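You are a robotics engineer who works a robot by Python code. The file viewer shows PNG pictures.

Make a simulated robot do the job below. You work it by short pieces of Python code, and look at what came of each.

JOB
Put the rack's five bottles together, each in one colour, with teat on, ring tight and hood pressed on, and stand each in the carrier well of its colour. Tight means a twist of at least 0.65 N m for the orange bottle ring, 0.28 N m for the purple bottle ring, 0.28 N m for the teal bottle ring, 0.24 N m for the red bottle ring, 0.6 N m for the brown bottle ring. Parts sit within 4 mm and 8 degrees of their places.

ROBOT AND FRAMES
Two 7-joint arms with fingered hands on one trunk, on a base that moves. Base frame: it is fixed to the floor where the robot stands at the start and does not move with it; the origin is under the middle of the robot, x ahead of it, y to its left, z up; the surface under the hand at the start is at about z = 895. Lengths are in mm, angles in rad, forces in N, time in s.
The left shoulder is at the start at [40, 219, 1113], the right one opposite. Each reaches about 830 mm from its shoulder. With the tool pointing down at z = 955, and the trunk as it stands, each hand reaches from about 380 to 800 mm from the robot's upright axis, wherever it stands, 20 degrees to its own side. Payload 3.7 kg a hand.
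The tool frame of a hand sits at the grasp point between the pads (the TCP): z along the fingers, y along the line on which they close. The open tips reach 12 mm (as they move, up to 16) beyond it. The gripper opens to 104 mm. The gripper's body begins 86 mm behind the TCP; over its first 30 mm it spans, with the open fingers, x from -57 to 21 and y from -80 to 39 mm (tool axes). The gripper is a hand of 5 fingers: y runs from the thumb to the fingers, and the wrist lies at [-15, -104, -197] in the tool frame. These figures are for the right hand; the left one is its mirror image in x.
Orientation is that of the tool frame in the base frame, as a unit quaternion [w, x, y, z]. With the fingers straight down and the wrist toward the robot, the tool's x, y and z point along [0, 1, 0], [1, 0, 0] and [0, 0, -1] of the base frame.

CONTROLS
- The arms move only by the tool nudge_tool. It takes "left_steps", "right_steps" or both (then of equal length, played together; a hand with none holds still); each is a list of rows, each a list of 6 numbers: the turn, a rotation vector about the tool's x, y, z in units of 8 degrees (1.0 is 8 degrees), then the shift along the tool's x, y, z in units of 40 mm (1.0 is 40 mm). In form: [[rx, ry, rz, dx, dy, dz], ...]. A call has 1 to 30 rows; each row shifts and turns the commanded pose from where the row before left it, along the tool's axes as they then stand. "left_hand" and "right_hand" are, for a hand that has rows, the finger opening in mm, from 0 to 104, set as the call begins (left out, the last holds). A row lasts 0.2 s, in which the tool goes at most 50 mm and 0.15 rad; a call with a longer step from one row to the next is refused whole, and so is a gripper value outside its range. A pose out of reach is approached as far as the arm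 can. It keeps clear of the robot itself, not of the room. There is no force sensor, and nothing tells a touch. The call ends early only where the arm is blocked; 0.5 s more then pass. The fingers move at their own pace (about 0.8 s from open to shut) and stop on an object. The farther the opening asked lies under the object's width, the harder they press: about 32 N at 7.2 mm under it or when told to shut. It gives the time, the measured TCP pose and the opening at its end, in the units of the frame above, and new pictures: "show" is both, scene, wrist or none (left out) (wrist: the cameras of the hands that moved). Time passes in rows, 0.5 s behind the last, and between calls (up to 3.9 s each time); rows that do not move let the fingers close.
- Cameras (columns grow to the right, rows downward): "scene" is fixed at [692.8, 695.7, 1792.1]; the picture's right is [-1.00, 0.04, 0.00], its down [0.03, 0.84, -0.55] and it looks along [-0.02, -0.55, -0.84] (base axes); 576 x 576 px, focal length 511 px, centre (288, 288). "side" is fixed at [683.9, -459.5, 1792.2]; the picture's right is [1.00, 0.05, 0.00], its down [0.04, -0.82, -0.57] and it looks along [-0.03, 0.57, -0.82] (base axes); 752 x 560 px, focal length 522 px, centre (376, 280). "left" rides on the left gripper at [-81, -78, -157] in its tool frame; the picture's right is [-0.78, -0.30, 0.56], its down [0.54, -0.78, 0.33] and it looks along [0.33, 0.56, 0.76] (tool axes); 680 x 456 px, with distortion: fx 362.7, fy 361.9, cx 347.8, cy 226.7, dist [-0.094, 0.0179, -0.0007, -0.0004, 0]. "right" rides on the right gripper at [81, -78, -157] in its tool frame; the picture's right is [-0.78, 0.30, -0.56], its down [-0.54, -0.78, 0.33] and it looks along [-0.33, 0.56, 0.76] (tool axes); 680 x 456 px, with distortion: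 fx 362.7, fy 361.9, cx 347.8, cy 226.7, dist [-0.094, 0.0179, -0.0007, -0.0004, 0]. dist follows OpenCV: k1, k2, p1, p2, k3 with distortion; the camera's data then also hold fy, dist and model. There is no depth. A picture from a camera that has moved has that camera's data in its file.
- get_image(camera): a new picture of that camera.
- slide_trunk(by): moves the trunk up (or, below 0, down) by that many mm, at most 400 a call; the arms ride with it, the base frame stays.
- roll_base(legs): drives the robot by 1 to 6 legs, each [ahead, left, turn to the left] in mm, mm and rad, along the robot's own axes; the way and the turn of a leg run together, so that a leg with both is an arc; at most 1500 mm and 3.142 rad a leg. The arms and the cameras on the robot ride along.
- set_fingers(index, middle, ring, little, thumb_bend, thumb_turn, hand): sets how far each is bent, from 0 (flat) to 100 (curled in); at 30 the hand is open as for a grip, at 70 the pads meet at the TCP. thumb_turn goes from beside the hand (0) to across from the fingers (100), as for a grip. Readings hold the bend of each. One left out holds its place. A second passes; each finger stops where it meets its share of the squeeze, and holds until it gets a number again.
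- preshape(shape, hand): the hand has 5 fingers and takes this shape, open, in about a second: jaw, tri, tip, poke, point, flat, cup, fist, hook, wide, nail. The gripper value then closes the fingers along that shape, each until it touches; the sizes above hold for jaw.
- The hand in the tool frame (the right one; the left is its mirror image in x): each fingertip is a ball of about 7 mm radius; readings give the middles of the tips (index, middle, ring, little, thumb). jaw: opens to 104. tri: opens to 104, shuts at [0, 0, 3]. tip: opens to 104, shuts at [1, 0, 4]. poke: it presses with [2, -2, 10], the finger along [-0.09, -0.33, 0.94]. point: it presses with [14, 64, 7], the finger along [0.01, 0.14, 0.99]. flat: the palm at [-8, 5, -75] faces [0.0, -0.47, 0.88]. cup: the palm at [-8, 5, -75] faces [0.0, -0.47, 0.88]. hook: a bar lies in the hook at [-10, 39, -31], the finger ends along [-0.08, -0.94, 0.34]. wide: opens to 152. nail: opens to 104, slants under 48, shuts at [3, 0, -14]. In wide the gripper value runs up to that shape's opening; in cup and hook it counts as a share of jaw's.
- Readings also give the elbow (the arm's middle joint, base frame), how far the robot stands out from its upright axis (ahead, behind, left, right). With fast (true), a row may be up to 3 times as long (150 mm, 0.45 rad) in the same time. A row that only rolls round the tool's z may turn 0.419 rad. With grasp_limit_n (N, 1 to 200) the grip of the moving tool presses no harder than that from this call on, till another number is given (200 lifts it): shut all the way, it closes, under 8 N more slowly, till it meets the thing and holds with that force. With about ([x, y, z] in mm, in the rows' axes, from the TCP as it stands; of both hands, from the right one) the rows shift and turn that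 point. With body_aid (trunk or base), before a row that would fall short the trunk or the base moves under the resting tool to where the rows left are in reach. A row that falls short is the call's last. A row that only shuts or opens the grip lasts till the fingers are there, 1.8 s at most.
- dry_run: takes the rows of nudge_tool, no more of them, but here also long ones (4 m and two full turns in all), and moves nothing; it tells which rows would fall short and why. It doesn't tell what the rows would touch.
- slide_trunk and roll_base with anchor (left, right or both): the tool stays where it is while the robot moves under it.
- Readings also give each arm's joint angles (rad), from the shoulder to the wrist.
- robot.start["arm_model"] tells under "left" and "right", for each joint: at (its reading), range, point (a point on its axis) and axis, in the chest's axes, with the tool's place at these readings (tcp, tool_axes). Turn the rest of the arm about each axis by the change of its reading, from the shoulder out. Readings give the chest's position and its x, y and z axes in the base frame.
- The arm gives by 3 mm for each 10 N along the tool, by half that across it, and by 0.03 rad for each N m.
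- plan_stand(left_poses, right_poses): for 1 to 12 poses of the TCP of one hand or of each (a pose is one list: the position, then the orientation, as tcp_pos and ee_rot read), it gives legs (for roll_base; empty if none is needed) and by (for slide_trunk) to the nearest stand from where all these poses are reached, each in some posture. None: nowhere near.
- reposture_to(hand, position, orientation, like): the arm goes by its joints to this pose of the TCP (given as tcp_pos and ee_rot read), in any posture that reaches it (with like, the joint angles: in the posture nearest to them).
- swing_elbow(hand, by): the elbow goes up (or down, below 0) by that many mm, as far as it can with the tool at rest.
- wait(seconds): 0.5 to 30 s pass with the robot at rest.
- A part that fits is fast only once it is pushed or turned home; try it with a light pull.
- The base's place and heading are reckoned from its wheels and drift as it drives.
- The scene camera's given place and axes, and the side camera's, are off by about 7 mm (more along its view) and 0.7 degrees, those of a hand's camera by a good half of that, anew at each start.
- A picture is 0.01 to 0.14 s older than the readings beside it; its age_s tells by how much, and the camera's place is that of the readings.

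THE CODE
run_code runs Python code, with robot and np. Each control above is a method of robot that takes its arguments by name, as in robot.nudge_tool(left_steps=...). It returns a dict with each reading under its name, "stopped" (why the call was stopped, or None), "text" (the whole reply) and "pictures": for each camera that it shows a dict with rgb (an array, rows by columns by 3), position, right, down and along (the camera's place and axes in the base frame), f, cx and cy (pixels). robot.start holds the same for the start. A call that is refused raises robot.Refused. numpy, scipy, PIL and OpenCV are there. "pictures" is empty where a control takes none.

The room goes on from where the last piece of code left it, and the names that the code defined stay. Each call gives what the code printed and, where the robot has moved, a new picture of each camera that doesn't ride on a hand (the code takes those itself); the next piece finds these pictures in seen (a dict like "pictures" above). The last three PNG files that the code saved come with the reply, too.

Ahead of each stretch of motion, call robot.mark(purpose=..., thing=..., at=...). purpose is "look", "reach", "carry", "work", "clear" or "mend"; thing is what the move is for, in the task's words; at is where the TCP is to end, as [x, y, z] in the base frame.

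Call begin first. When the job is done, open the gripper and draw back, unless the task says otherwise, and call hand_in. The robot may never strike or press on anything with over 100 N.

Request:
begin()

```text
The code runs in /workdir/runs/start0.
t: 0.0
left_tcp_pos: [468.0, 304.8, 1226.6]
left_ee_rot: [0.0, 0.707, 0.707, -0.001]
left_grip_width: 103.4
left_shape: jaw
left_bend: [30.0, 30.0, 30.0, 30.0, 30.0, 97.0]
left_fingertips: [[-6.2, 58.5, 3.2], [11.2, 59.2, 4.4], [27.4, 60.1, -0.3], [43.7, 57.2, -19.1], [-0.2, -58.2, 2.2]]
left_joint angles: [-0.321, 2.285, 0.852, 1.576, 1.96, -1.347, 0.536]
left_elbow: [121.3, 450.1, 1315.4]
right_tcp_pos: [564.7, -169.9, 1155.9]
right_ee_rot: [-0.001, 0.707, 0.707, -0.001]
right_grip_width: 103.8
right_shape: jaw
right_bend: [30.0, 30.0, 30.0, 30.0, 30.0, 97.0]
right_fingertips: [[6.2, 57.6, 2.3], [-11.0, 58.3, 4.1], [-27.7, 59.1, -0.6], [-43.0, 57.0, -19.1], [0.4, -58.7, 1.7]]
right_joint angles: [1.892, 0.592, -1.25, 1.447, -1.855, 1.667, -2.344]
right_elbow: [296.1, -381.1, 1204.8]
trunk travel left (down, up): [-350.0, 121.0]
robot x, y, heading: [1.5, 0.6, -0.0]
stands out: [641.0, 374.0, 528.0, 455.0]
chest position: [2.4, 0.7, 1111.8]
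chest axes: [[1.0, 0.0, -0.0018], [0.0, 1.0, -0.0006], [0.0018, 0.0006, 1.0]]
at 0 s; pictures: scene, side
```

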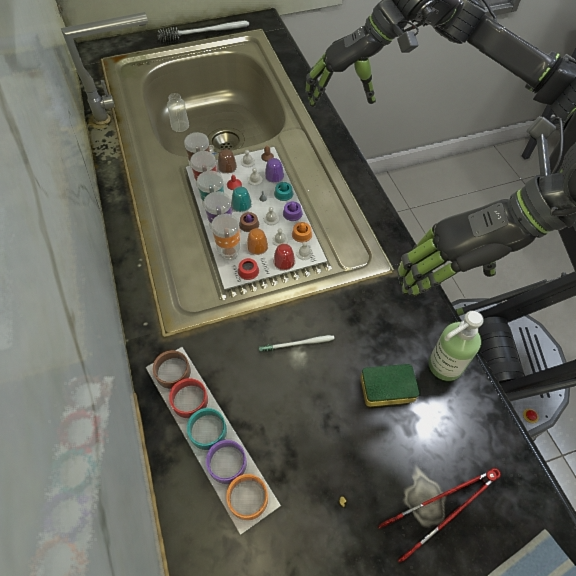

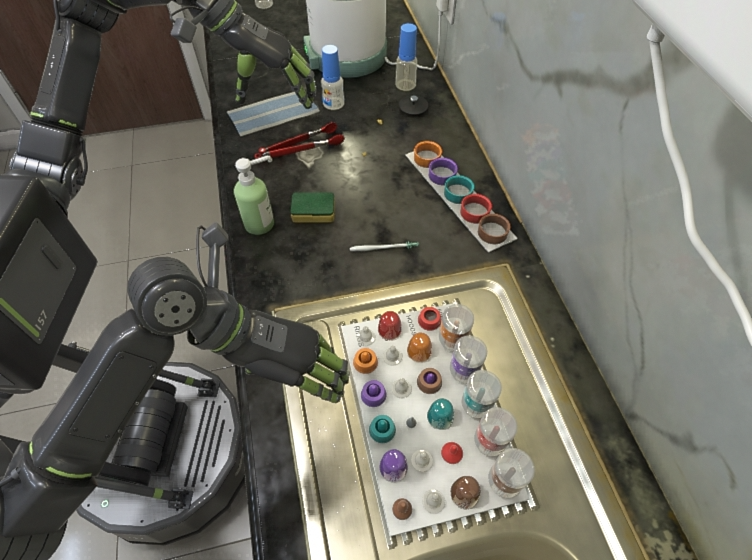

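```python
from PIL import Image
import cv2, json
print(robot.start.keys())
for k,v in robot.start.items():
    if k not in('pictures','text'): print(k,v)
P=robot.start['pictures']
for k,p in P.items():
    print(k,{a:b for a,b in p.items() if a!='rgb'})
def crop(rgb,x0,y0,x1,y1,s,name):
    im=Image.fromarray(rgb[y0:y1,x0:x1]).resize(((x1-x0)*s,(y1-y0)*s),Image.BICUBIC); im.save(name)
crop(P['side']['rgb'],330,285,560,560,5,'a.png')
crop(P['scene']['rgb'],150,80,350,310,5,'b.png')
```

```text
dict_keys(['stopped', 'text', 't', 'left_tcp_pos', 'left_ee_rot', 'left_grip_width', 'left_shape', 'left_bend', 'left_fingertips', 'left_joint angles', 'left_elbow', 'right_tcp_pos', 'right_ee_rot', 'right_grip_width', 'right_shape', 'right_bend', 'right_fingertips', 'right_joint angles', 'right_elbow', 'trunk travel left (down, up)', 'robot x, y, heading', 'stands out', 'chest position', 'chest axes', 'pictures', 'arm_model'])
stopped None
t 0.0
left_tcp_pos [468.0, 304.8, 1226.6]
left_ee_rot [0.0, 0.707, 0.707, -0.001]
left_grip_width 103.4
left_shape jaw
left_bend [30.0, 30.0, 30.0, 30.0, 30.0, 97.0]
left_fingertips [[-6.2, 58.5, 3.2], [11.2, 59.2, 4.4], [27.4, 60.1, -0.3], [43.7, 57.2, -19.1], [-0.2, -58.2, 2.2]]
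left_joint angles [-0.321, 2.285, 0.852, 1.576, 1.96, -1.347, 0.536]
left_elbow [121.3, 450.1, 1315.4]
right_tcp_pos [564.7, -169.9, 1155.9]
right_ee_rot [-0.001, 0.707, 0.707, -0.001]
right_grip_width 103.8
right_shape jaw
right_bend [30.0, 30.0, 30.0, 30.0, 30.0, 97.0]
right_fingertips [[6.2, 57.6, 2.3], [-11.0, 58.3, 4.1], [-27.7, 59.1, -0.6], [-43.0, 57.0, -19.1], [0.4, -58.7, 1.7]]
right_joint angles [1.892, 0.592, -1.25, 1.447, -1.855, 1.667, -2.344]
right_elbow [296.1, -381.1, 1204.8]
trunk travel left (down, up) [-350.0, 121.0]
robot x, y, heading [1.5, 0.6, -0.0]
stands out [641.0, 374.0, 528.0, 455.0]
chest position [2.4, 0.7, 1111.8]
chest axes [[1.0, 0.0, -0.0018], [0.0, 1.0, -0.0006], [0.0018, 0.0006, 1.0]]
arm_model {'left': {'at': [-0.32132, 2.28446, 0.85242, 1.57551, 1.95948, -1.34757, 0.53529], 'range': [[-1.15192, 2.96706], [-0.40143, 2.56563], [-2.56563, 2.56563], [0.03491, 2.51327], [-2.86234, 2.86234], [-2.00713, 2.00713], [-3.00197, 3.00197]], 'point': [[38.0, 150.0, 0.7], [38.0, 218.5, 0.8], [57.6, 290.4, 60.0], [119.3, 448.3, 204.7], [198.7, 416.8, 248.1], [358.5, 318.0, 313.9], [391.8, 318.0, 270.1]], 'axis': [[0.0, -1.0, -0.0006], [0.9494, 0.0002, -0.3142], [-0.2057, -0.7556, -0.6219], [0.5584, 0.4312, -0.7086], [-0.8027, 0.4966, -0.3304], [-0.4055, -0.8605, -0.3083], [-0.6042, -0.0008, 0.7968]], 'slides': [False, False, False, False, False, False, False], 'tcp': [463.6, 303.1, 117.0], 'tool_axes': [[-0.0011, 1.0, 0.0002], [1.0, 0.0011, 0.003], [0.003, 0.0002, -1.0]]}, 'right': {'at': [1.89159, 0.59097, -1.24983, 1.44601, -1.85546, 1.66627, -2.34398], 'range': [[-1.15192, 2.96706], [-0.40143, 2.56563], [-2.56563, 2.56563], [0.03491, 2.51327], [-2.86234, 2.86234], [-2.00713, 2.00713], [-3.00197, 3.00197]], 'point': [[38.0, -151.3, 0.6], [38.0, -219.8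, 0.5], [113.0, -272.8, 25.5], [295.9, -380.8, 93.3], [357.0, -327.1, 143.8], [455.8, -185.3, 242.7], [489.0, -185.3, 198.8]], 'axis': [[0.0, -1.0, -0.0006], [0.317, 0.0006, -0.9484], [0.7875, -0.5574, 0.2629], [-0.4675, -0.2625, 0.8441], [0.4964, 0.7122, 0.4964], [-0.5707, 0.6986, -0.4316], [0.6039, 0.0009, -0.7971]], 'slides': [False, False, False, False, False, False, False], 'tcp': [560.8, -170.1, 45.7], 'tool_axes': [[-0.0004, 1.0, 0.0009], [1.0, 0.0004, 0.0026], [0.0026, 0.0009, -1.0]]}}
scene {'position': array([ 692.8,  695.7, 1792.1]), 'right': array([-0.9994,  0.0359,  0.    ]), 'down': array([ 0.0301,  0.8362, -0.5477]), 'along': array([-0.0197, -0.5473, -0.8367]), 'f': 510.7, 'cx': 288.0, 'cy': 288.0, 'age_s': 0.063}
right {'position': array([ 486.6,  -87.3, 1312.4]), 'right': array([ 0.2977, -0.7766,  0.5553]), 'down': array([-0.7768, -0.5353, -0.332 ]), 'along': array([ 0.555 , -0.3325, -0.7625]), 'f': 362.7, 'cx': 347.8, 'cy': 226.7, 'fy': 361.9, 'dist': array([-0.094 ,  0.0179, -0.0007, -0.0004,  0.    ]), 'model': 'radial', 'age_s': 0.048}
left {'position': array([ 388.8,  222.6, 1384.2]), 'right': array([-0.2954, -0.7777, -0.5549]), 'down': array([-0.7776,  0.5331, -0.3333]), 'along': array([ 0.5551,  0.3331, -0.7622]), 'f': 362.7, 'cx': 347.8, 'cy': 226.7, 'fy': 361.9, 'dist': array([-0.094 ,  0.0179, -0.0007, -0.0004,  0.    ]), 'model': 'radial', 'age_s': 0.03}
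side {'position': array([ 683.9, -459.5, 1792.2]), 'right': array([0.9987, 0.0511, 0.    ]), 'down': array([ 0.0419, -0.8189, -0.5724]), 'along': array([-0.0292,  0.5716, -0.82  ]), 'f': 521.6, 'cx': 376.0, 'cy': 280.0, 'age_s': 0.098}
at 0 s; pictures: a.png, b.png
```

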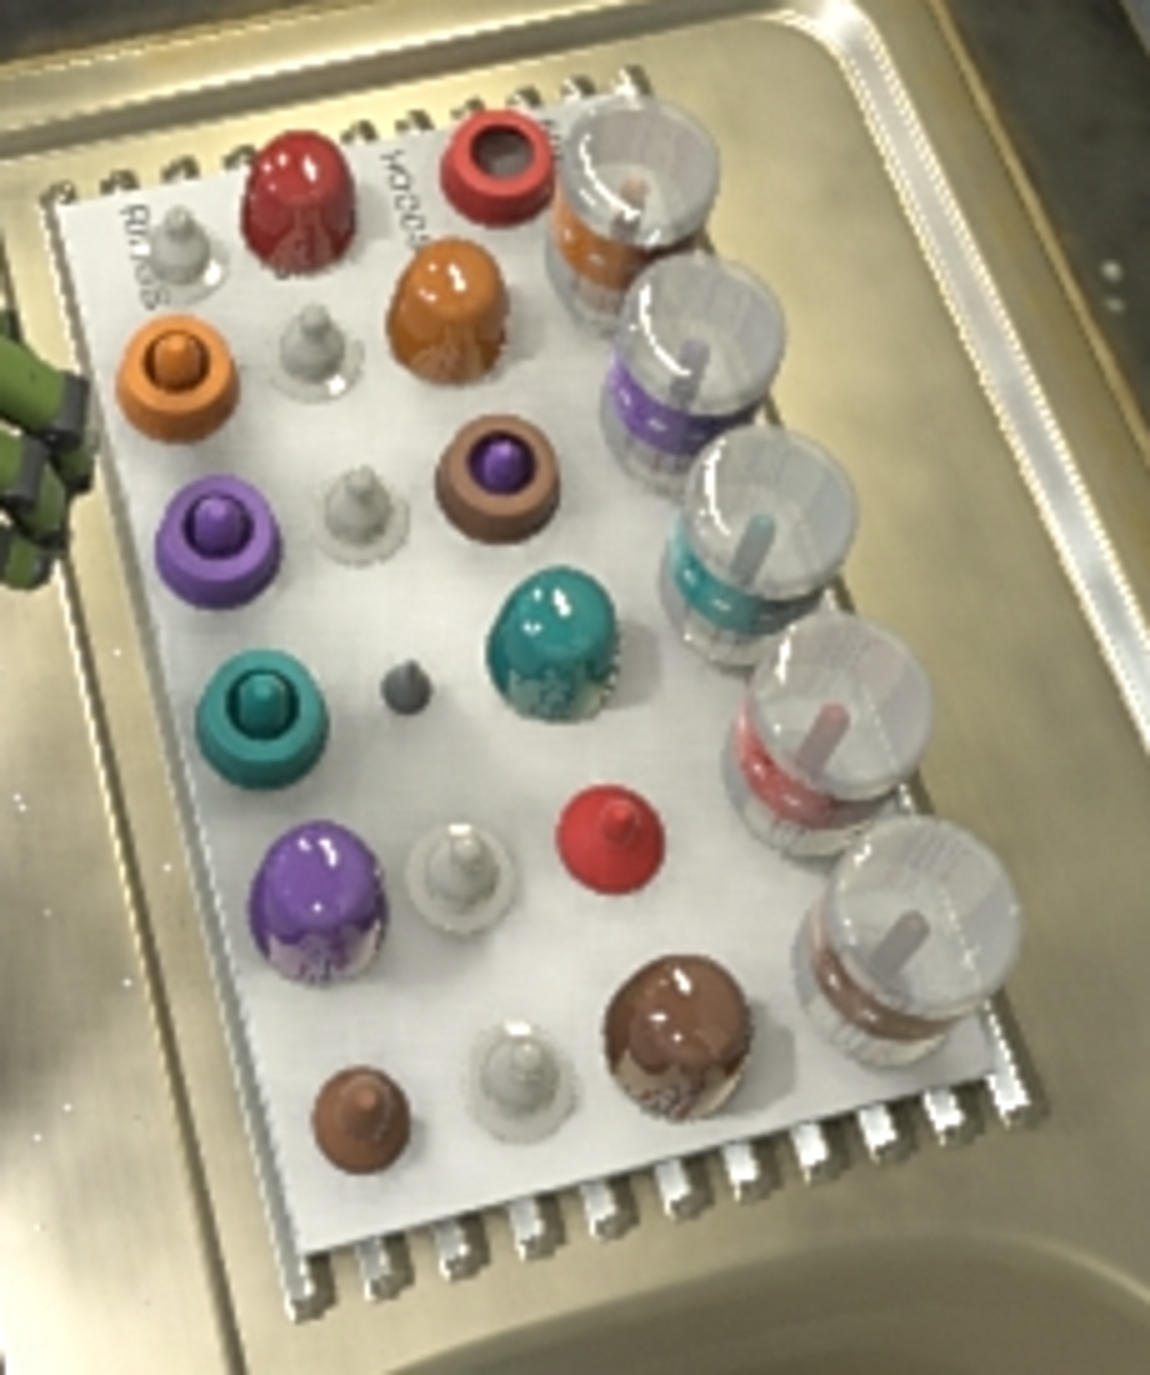

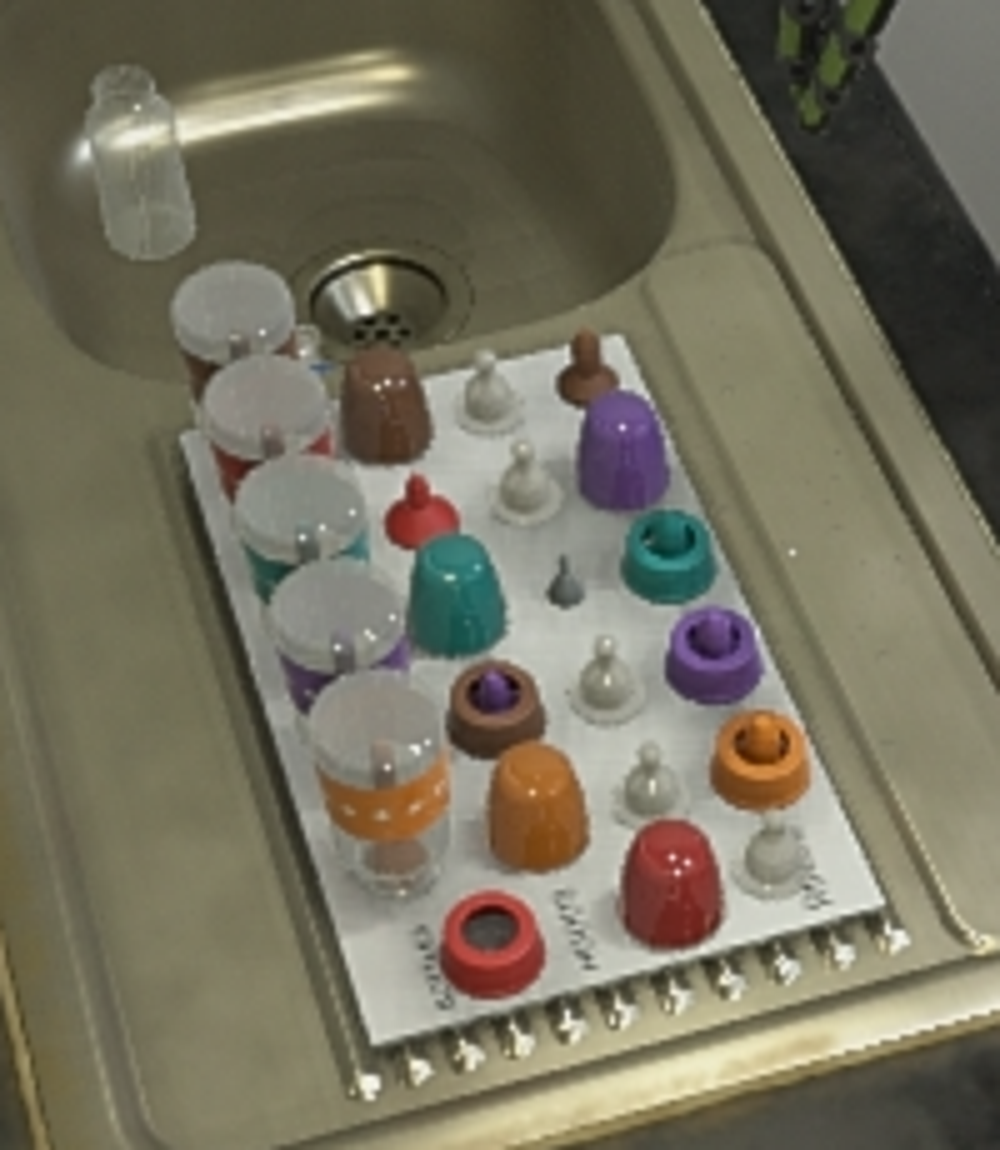

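```python
for k in ('left','right'):
    im=Image.fromarray(P[k]['rgb']); im.resize((1360,912),Image.BICUBIC).save(k+'.png')
crop(P['scene']['rgb'],130,335,300,545,5,'b.png')
```

```text
at 0 s; pictures: left.png, right.png, b.png
```

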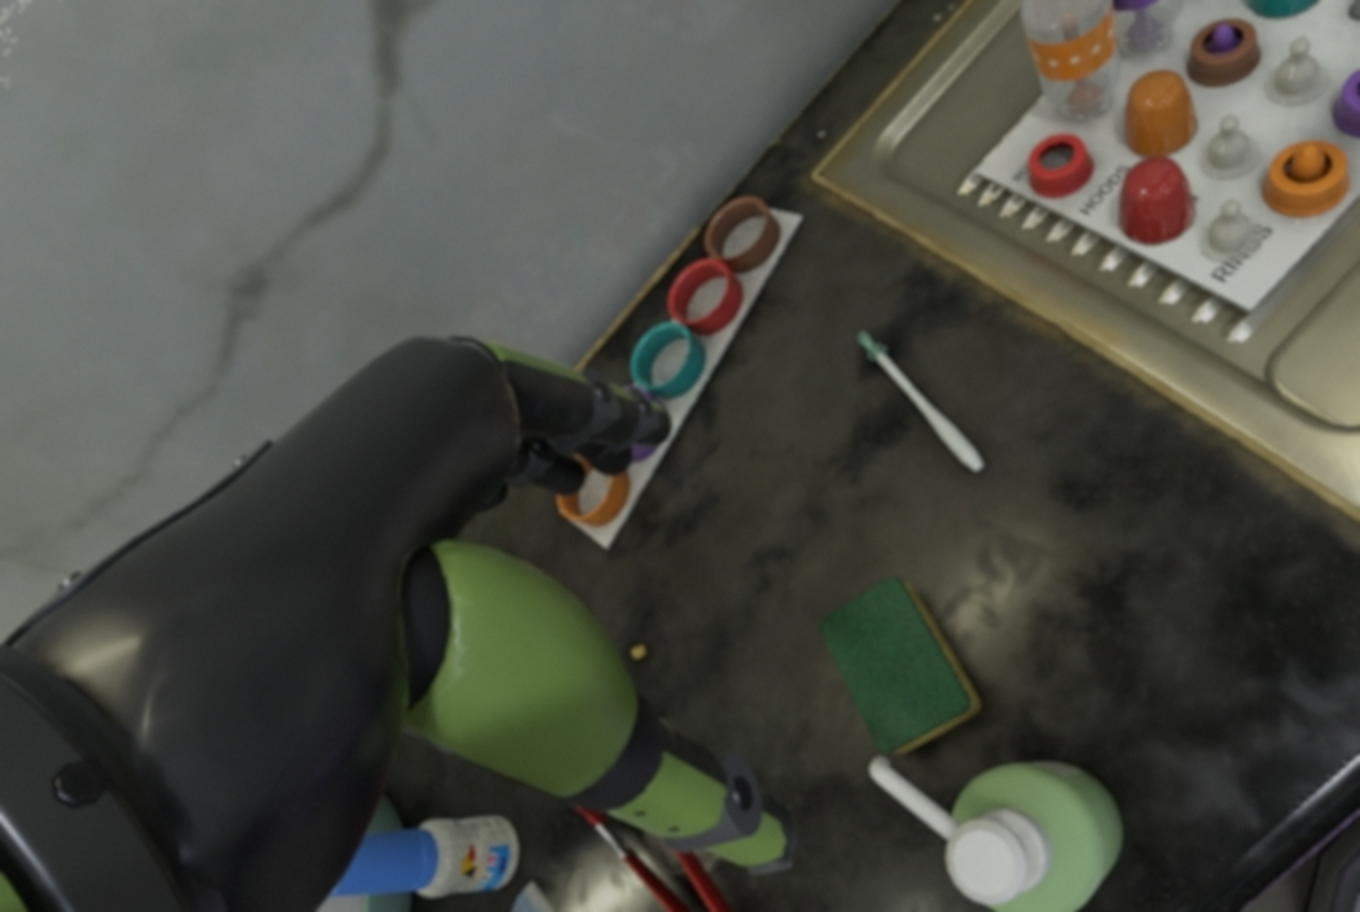

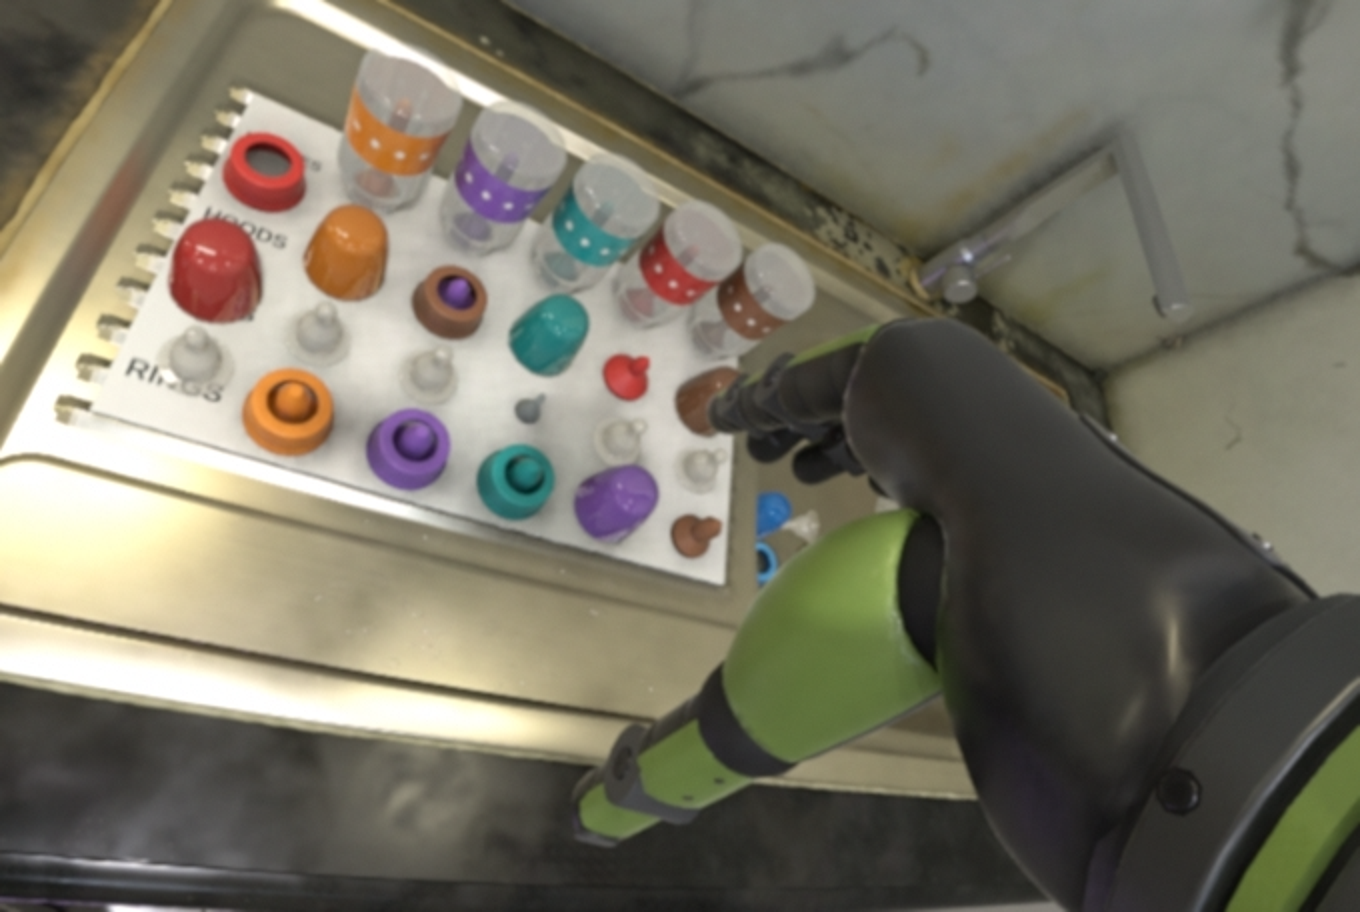

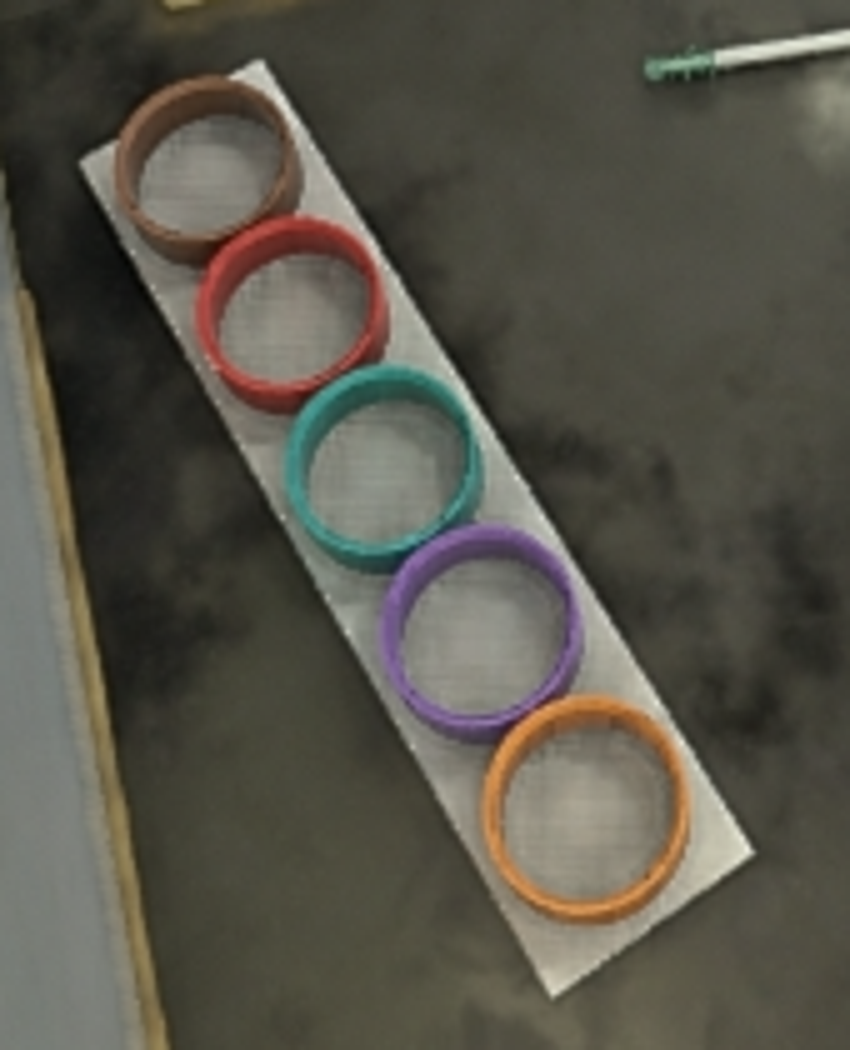

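```python
from scipy.spatial.transform import Rotation as Rot
from scipy.optimize import least_squares
np.set_printoptions(precision=2,suppress=True,linewidth=160)
def grab(cam,n=6):
    acc=None
    for i in range(n):
        r=robot.get_image(camera=cam)
        p=r['pictures'][cam]
        acc=p['rgb'].astype(float) if acc is None else acc+p['rgb']
    q=dict(p); q['rgb']=np.clip(acc/n+0.5,0,255).astype(np.uint8); q['f32']=acc/n
    return q
S0={c:grab(c,8) for c in ('scene','side','left','right')}
r=robot.get_image(camera='side'); print(r['text'][:400])
def camR(p): return np.array([p['right'],p['down'],p['along']],float)
def proj(p,X):
    X=np.atleast_2d(np.array(X,float)); c=(X-p['position'])@camR(p).T
    x=c[:,0]/c[:,2]; y=c[:,1]/c[:,2]
    if 'dist' in p:
        k1,k2,p1,p2,k3=p['dist']; r2=x*x+y*y; g=1+k1*r2+k2*r2*r2+k3*r2**3
        x,y=x*g+2*p1*x*y+p2*(r2+2*x*x), y*g+p1*(r2+2*y*y)+2*p2*x*y
    return np.c_[p['f']*x+p['cx'],p.get('fy',p['f'])*y+p['cy']]
def ray(p,uv):
    x=(uv[0]-p['cx'])/p['f']; y=(uv[1]-p['cy'])/p.get('fy',p['f'])
    if 'dist' in p:
        K=np.array([[p['f'],0,p['cx']],[0,p['fy'],p['cy']],[0,0,1]])
        x,y=cv2.undistortPointsIter(np.array([[uv]],float),K,np.array(p['dist']),None,None,(3,50,1e-9))[0,0]
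    d=np.array([x,y,1.])@camR(p); return d/np.linalg.norm(d)
def onz(p,uv,z):
    d=ray(p,uv); return p['position']+d*(z-p['position'][2])/d[2]
def tri(obs):
    A=np.zeros((3,3));b=np.zeros(3)
    for p,uv in obs:
        d=ray(p,uv);M=np.eye(3)-np.outer(d,d);A+=M;b+=M@p['position']
    X=np.linalg.solve(A,b)
    return X,[float(np.linalg.norm(proj(p,X)[0]-uv)) for p,uv in obs]
from PIL import ImageDraw
def zoom(p,x0,y0,x1,y1,s,name,curves=(),grid=10,sharp=False):
    # pixel centre (u,v) maps to ((u-x0+.5)*s,(v-y0+.5)*s)
    rgb=p['rgb']; H,W=rgb.shape[:2]
    x0=int(max(0,x0));y0=int(max(0,y0));x1=int(min(W,x1));y1=int(min(H,y1))
    im=Image.fromarray(rgb[y0:y1,x0:x1]).resize(((x1-x0)*s,(y1-y0)*s),Image.LANCZOS)
    d=ImageDraw.Draw(im)
    if grid:
        for u in range((x0+grid-1)//grid*grid,x1,grid):
            d.line([((u-x0+.5)*s,0),((u-x0+.5)*s,8)],fill=(255,255,0)); d.text(((u-x0+.5)*s-8,9),str(u),fill=(255,255,0))
        for v in range((y0+grid-1)//grid*grid,y1,grid):
            d.line([(0,(v-y0+.5)*s),(8,(v-y0+.5)*s)],fill=(255,255,0)); d.text((9,(v-y0+.5)*s-5),str(v),fill=(255,255,0))
    for c in curves:
        col=(0,255,0)
        if isinstance(c,tuple): c,col=c
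        uv=proj(p,c); q=[((a-x0+.5)*s,(b-y0+.5)*s) for a,b in uv]
        if len(q)==1: d.ellipse([q[0][0]-2,q[0][1]-2,q[0][0]+2,q[0][1]+2],outline=col)
        else: d.line(q,fill=col)
    if name: im.save(name)
    return im
zoom(S0['side'],335,290,545,430,7,'a.png')
zoom(S0['side'],345,410,555,555,7,'b.png')
zoom(S0['scene'],175,120,340,305,7,'c.png')
```

```text
taken
at 0 s; pictures: a.png, b.png, c.png
```

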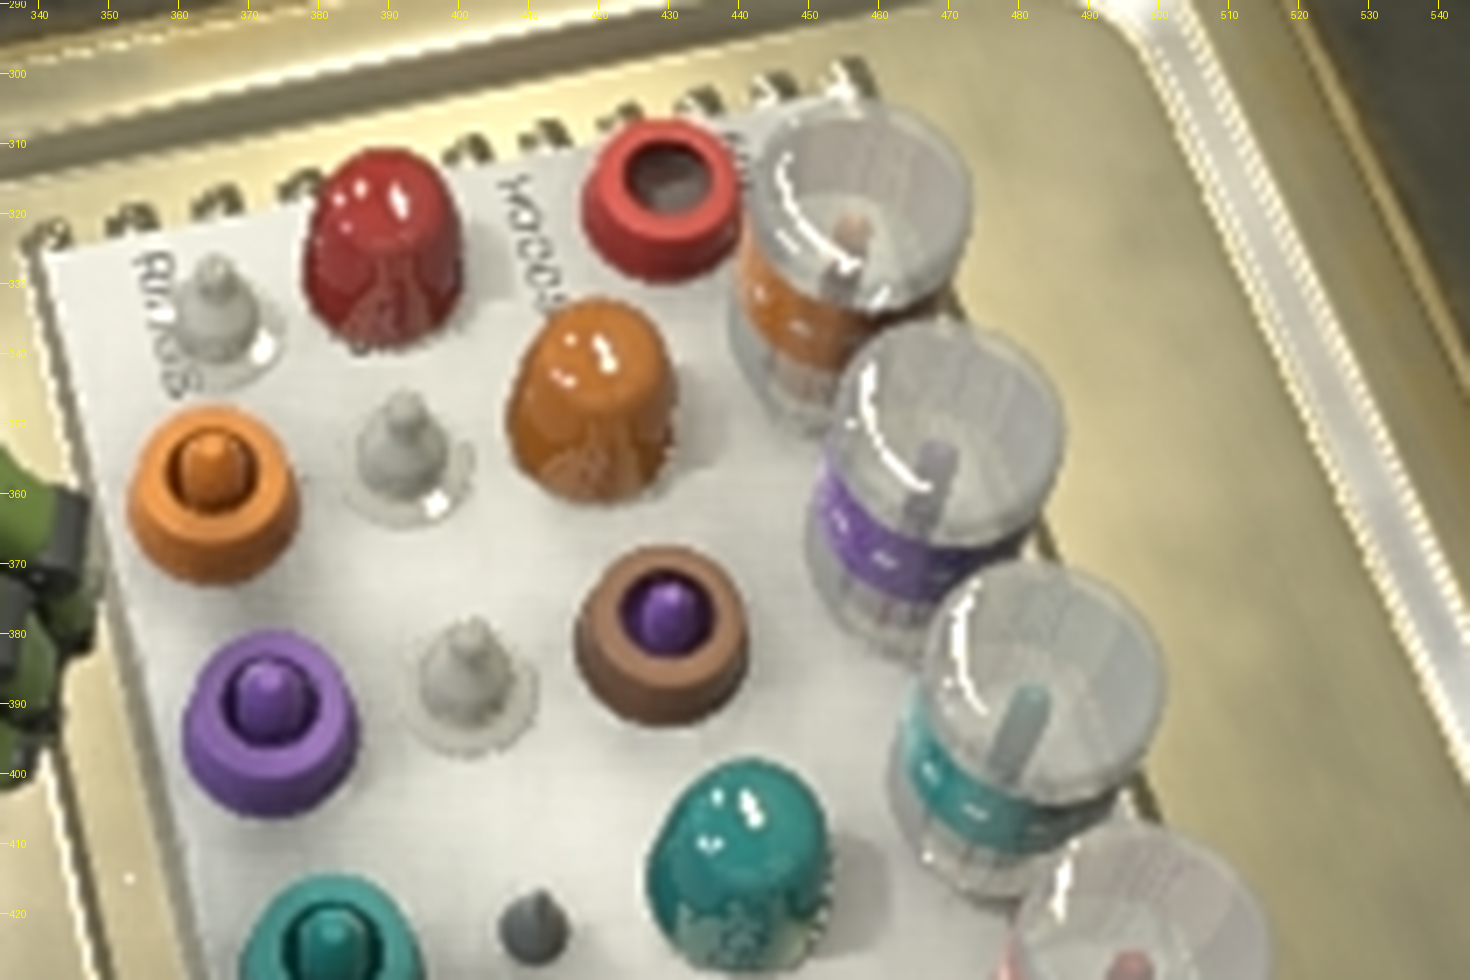

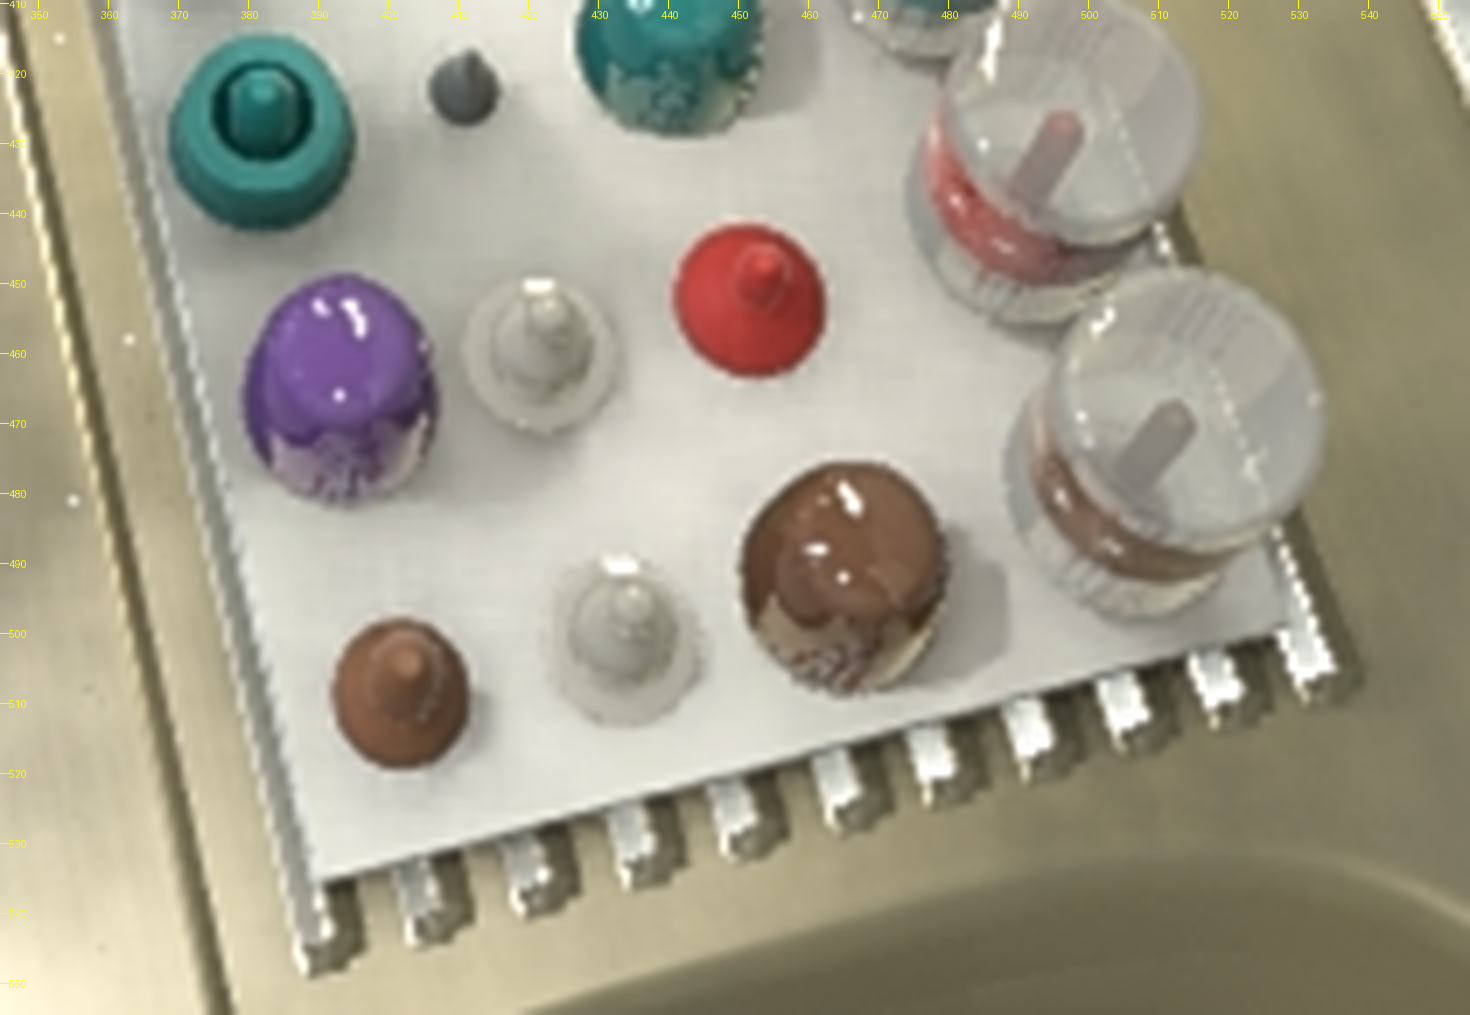

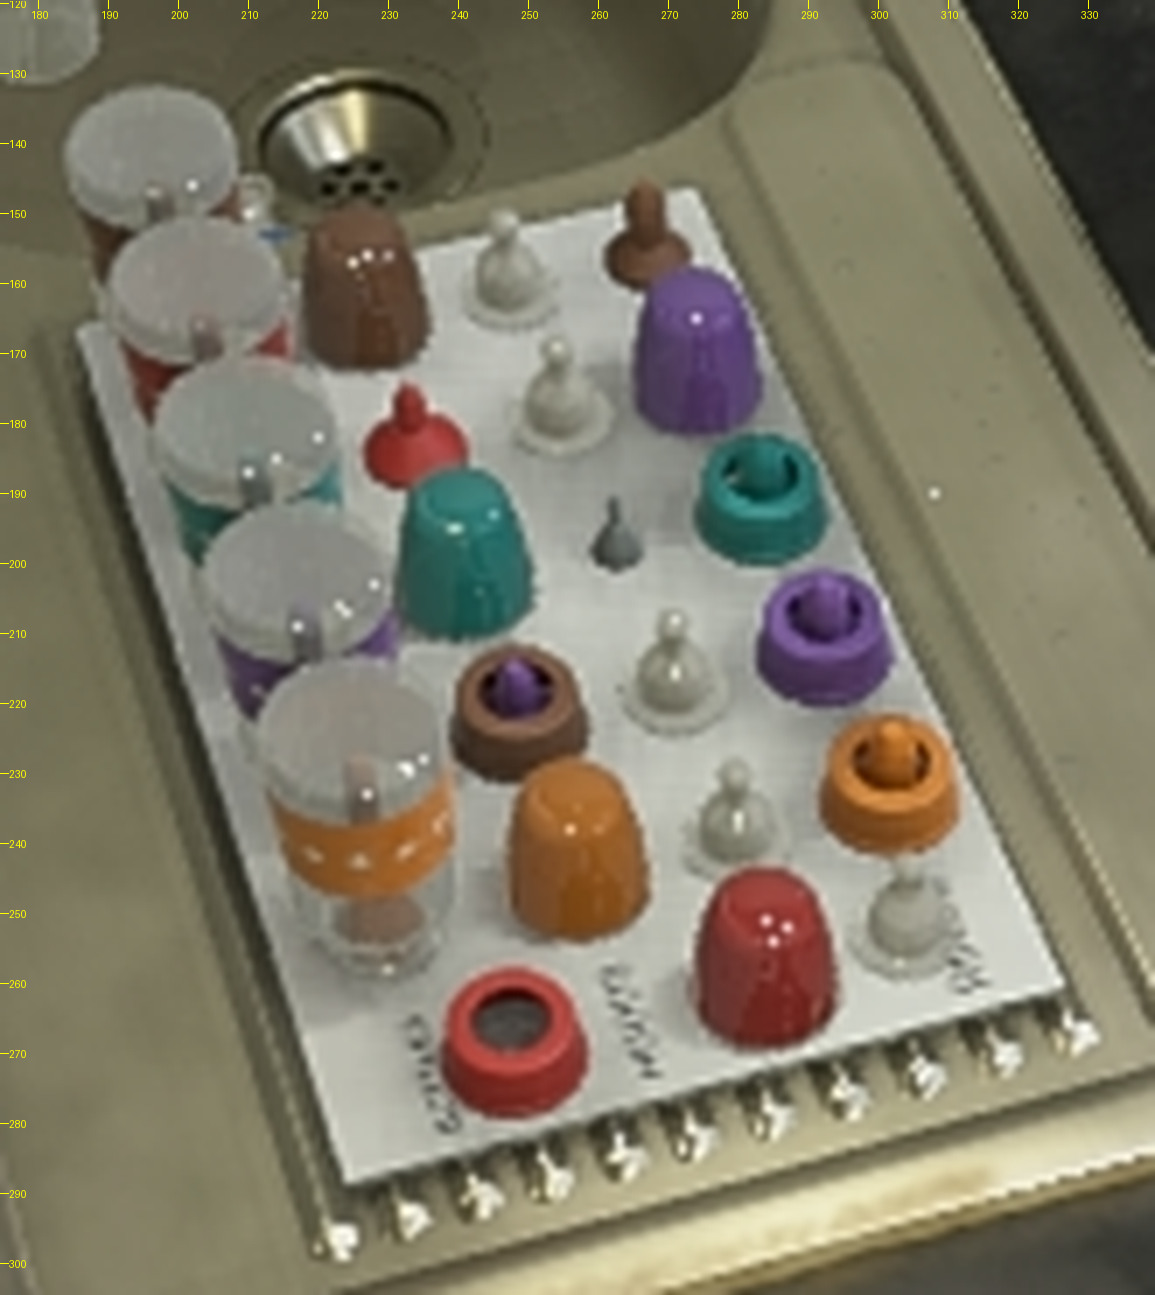

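```python
zoom(S0['right'],30,10,250,250,6,'a.png')
zoom(S0['right'],210,40,420,305,5,'b.png')
zoom(S0['left'],470,0,680,180,6,'c.png')
```

```text
at 0 s; pictures: a.png, b.png, c.png
```

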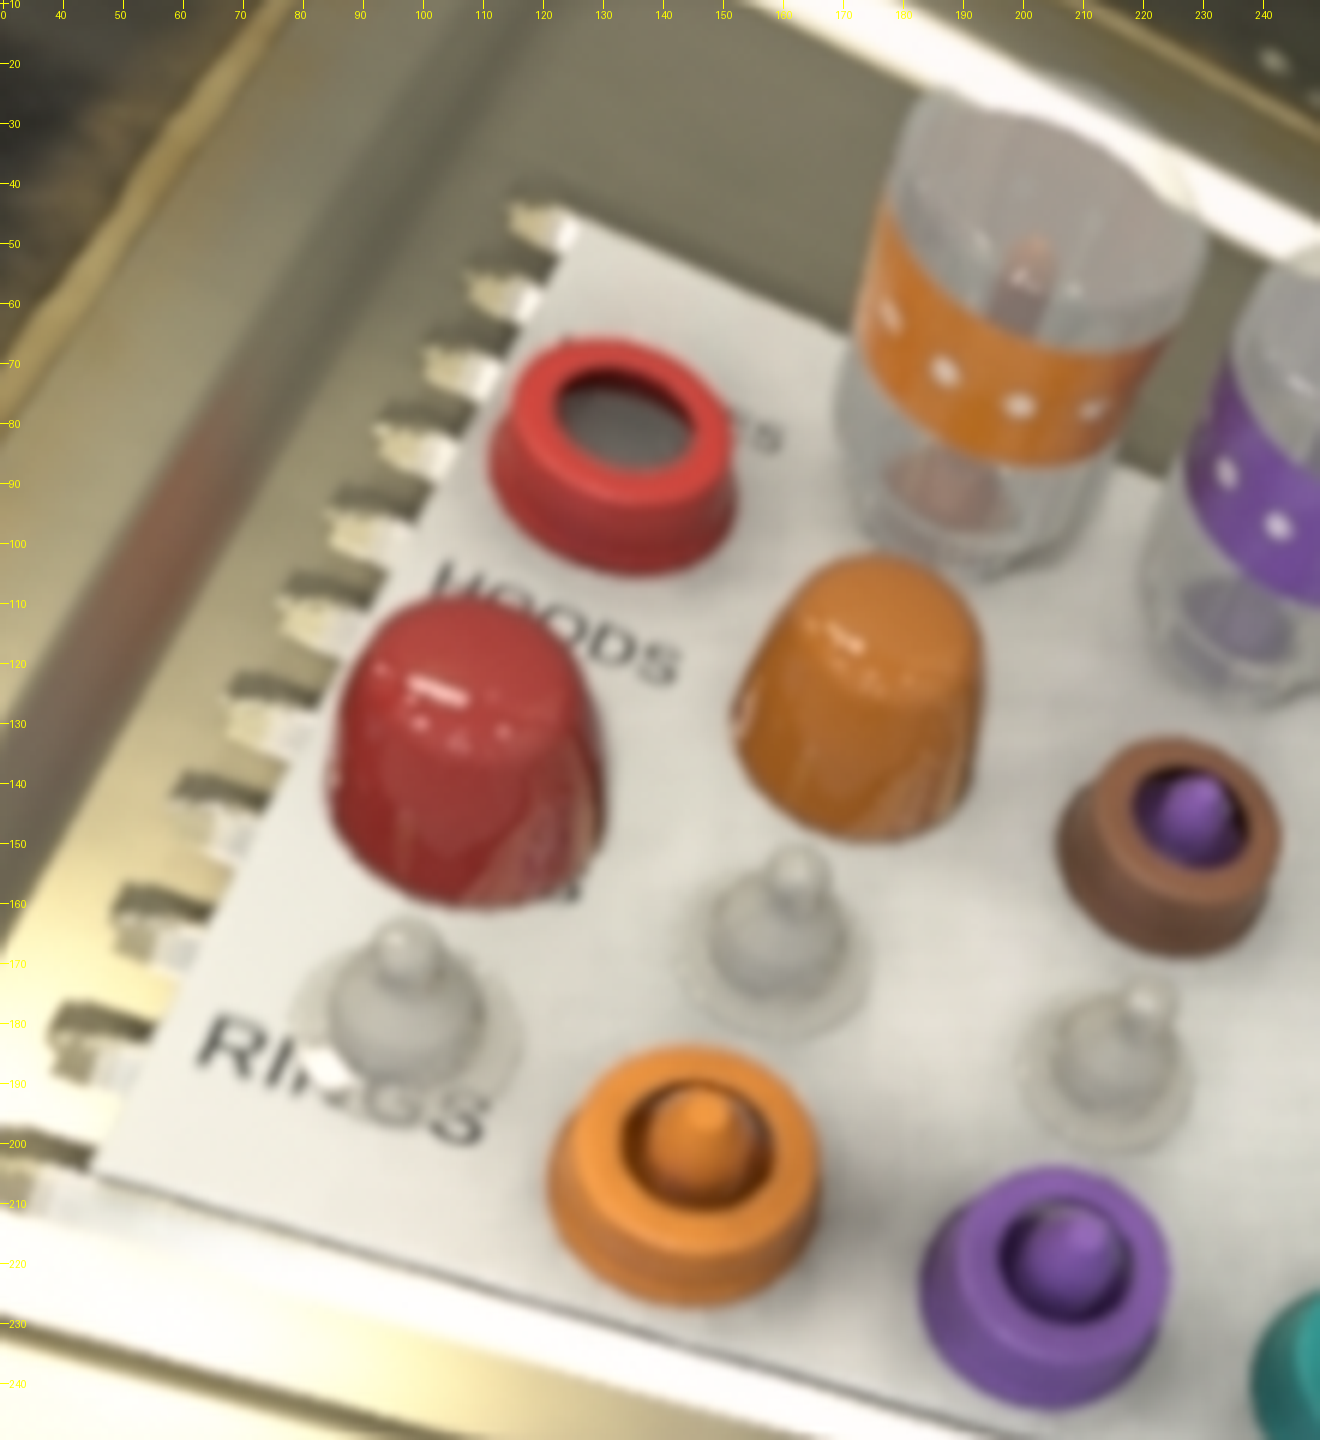

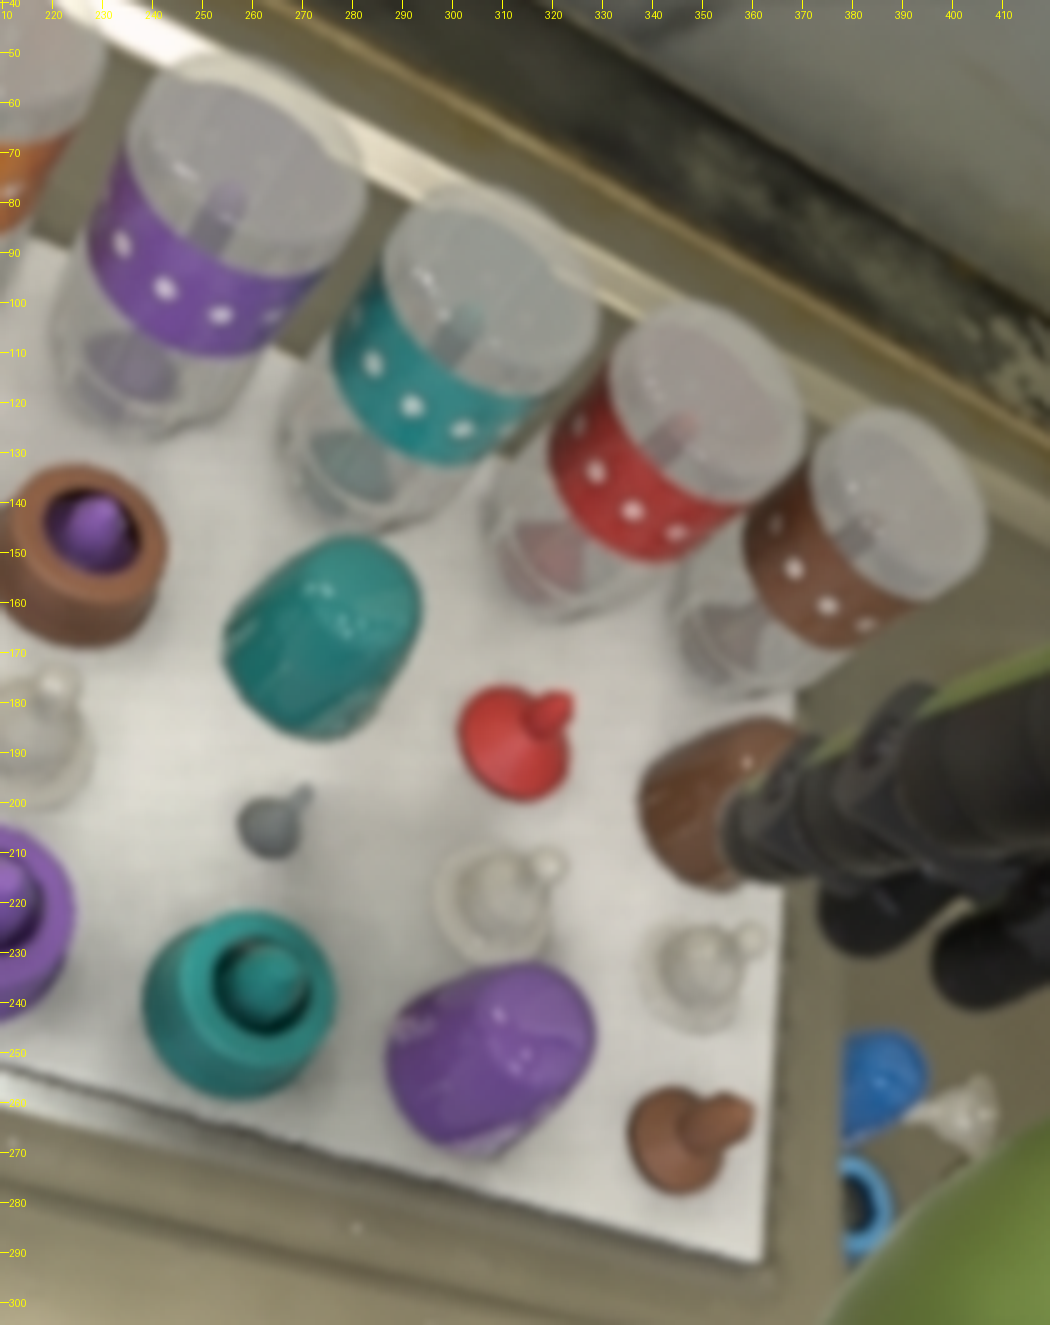

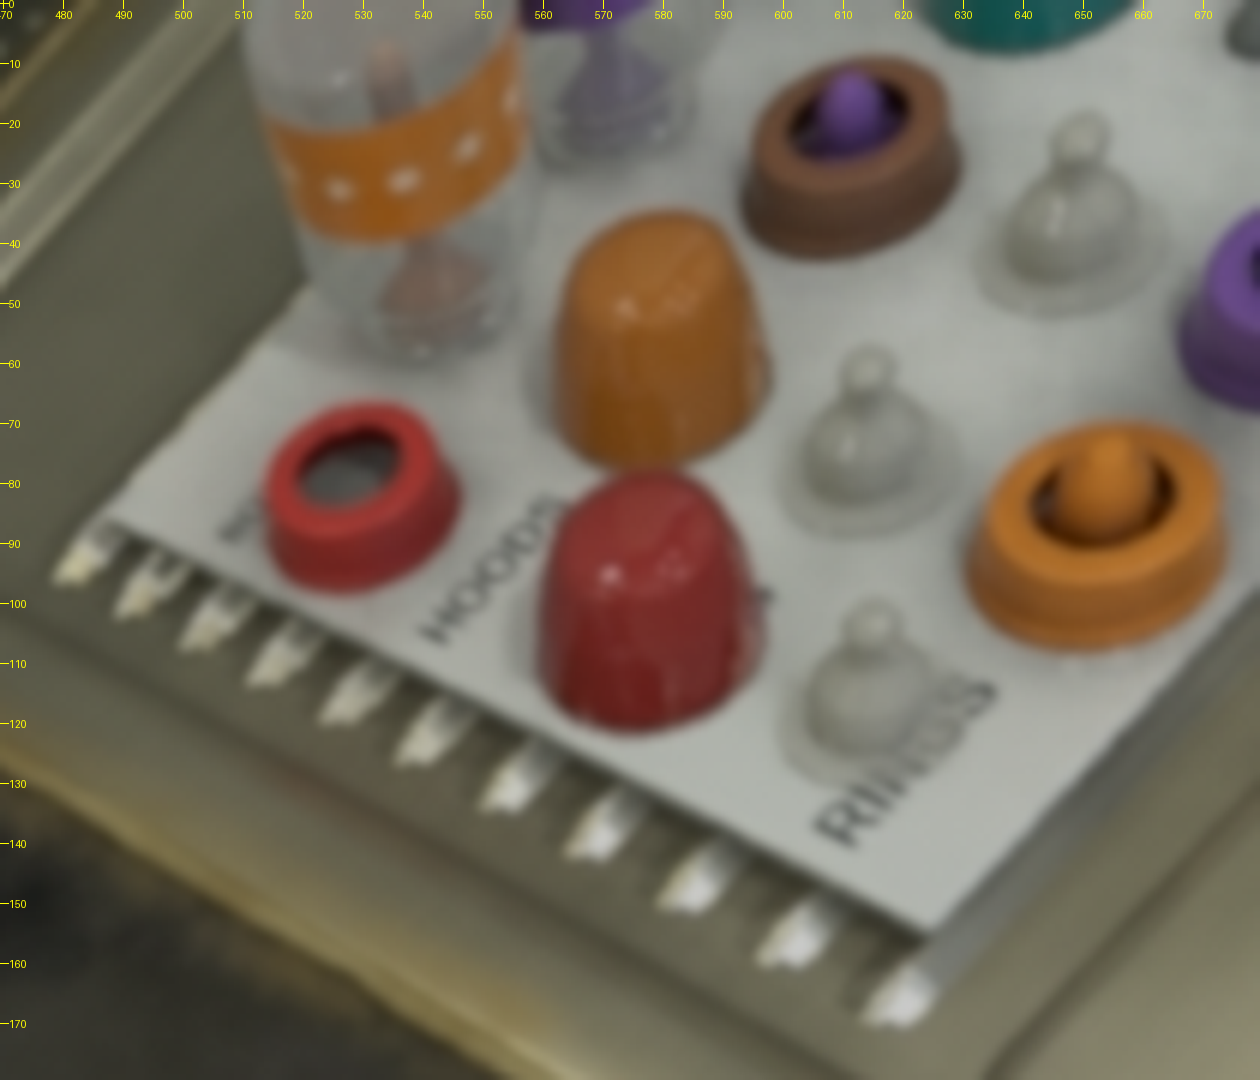

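```python
zoom(S0['left'],265,85,415,285,6,'a.png')
zoom(S0['side'],395,130,530,260,8,'b.png')
zoom(S0['scene'],135,335,295,545,6,'c.png')
```

```text
at 0 s; pictures: a.png, b.png, c.png
```

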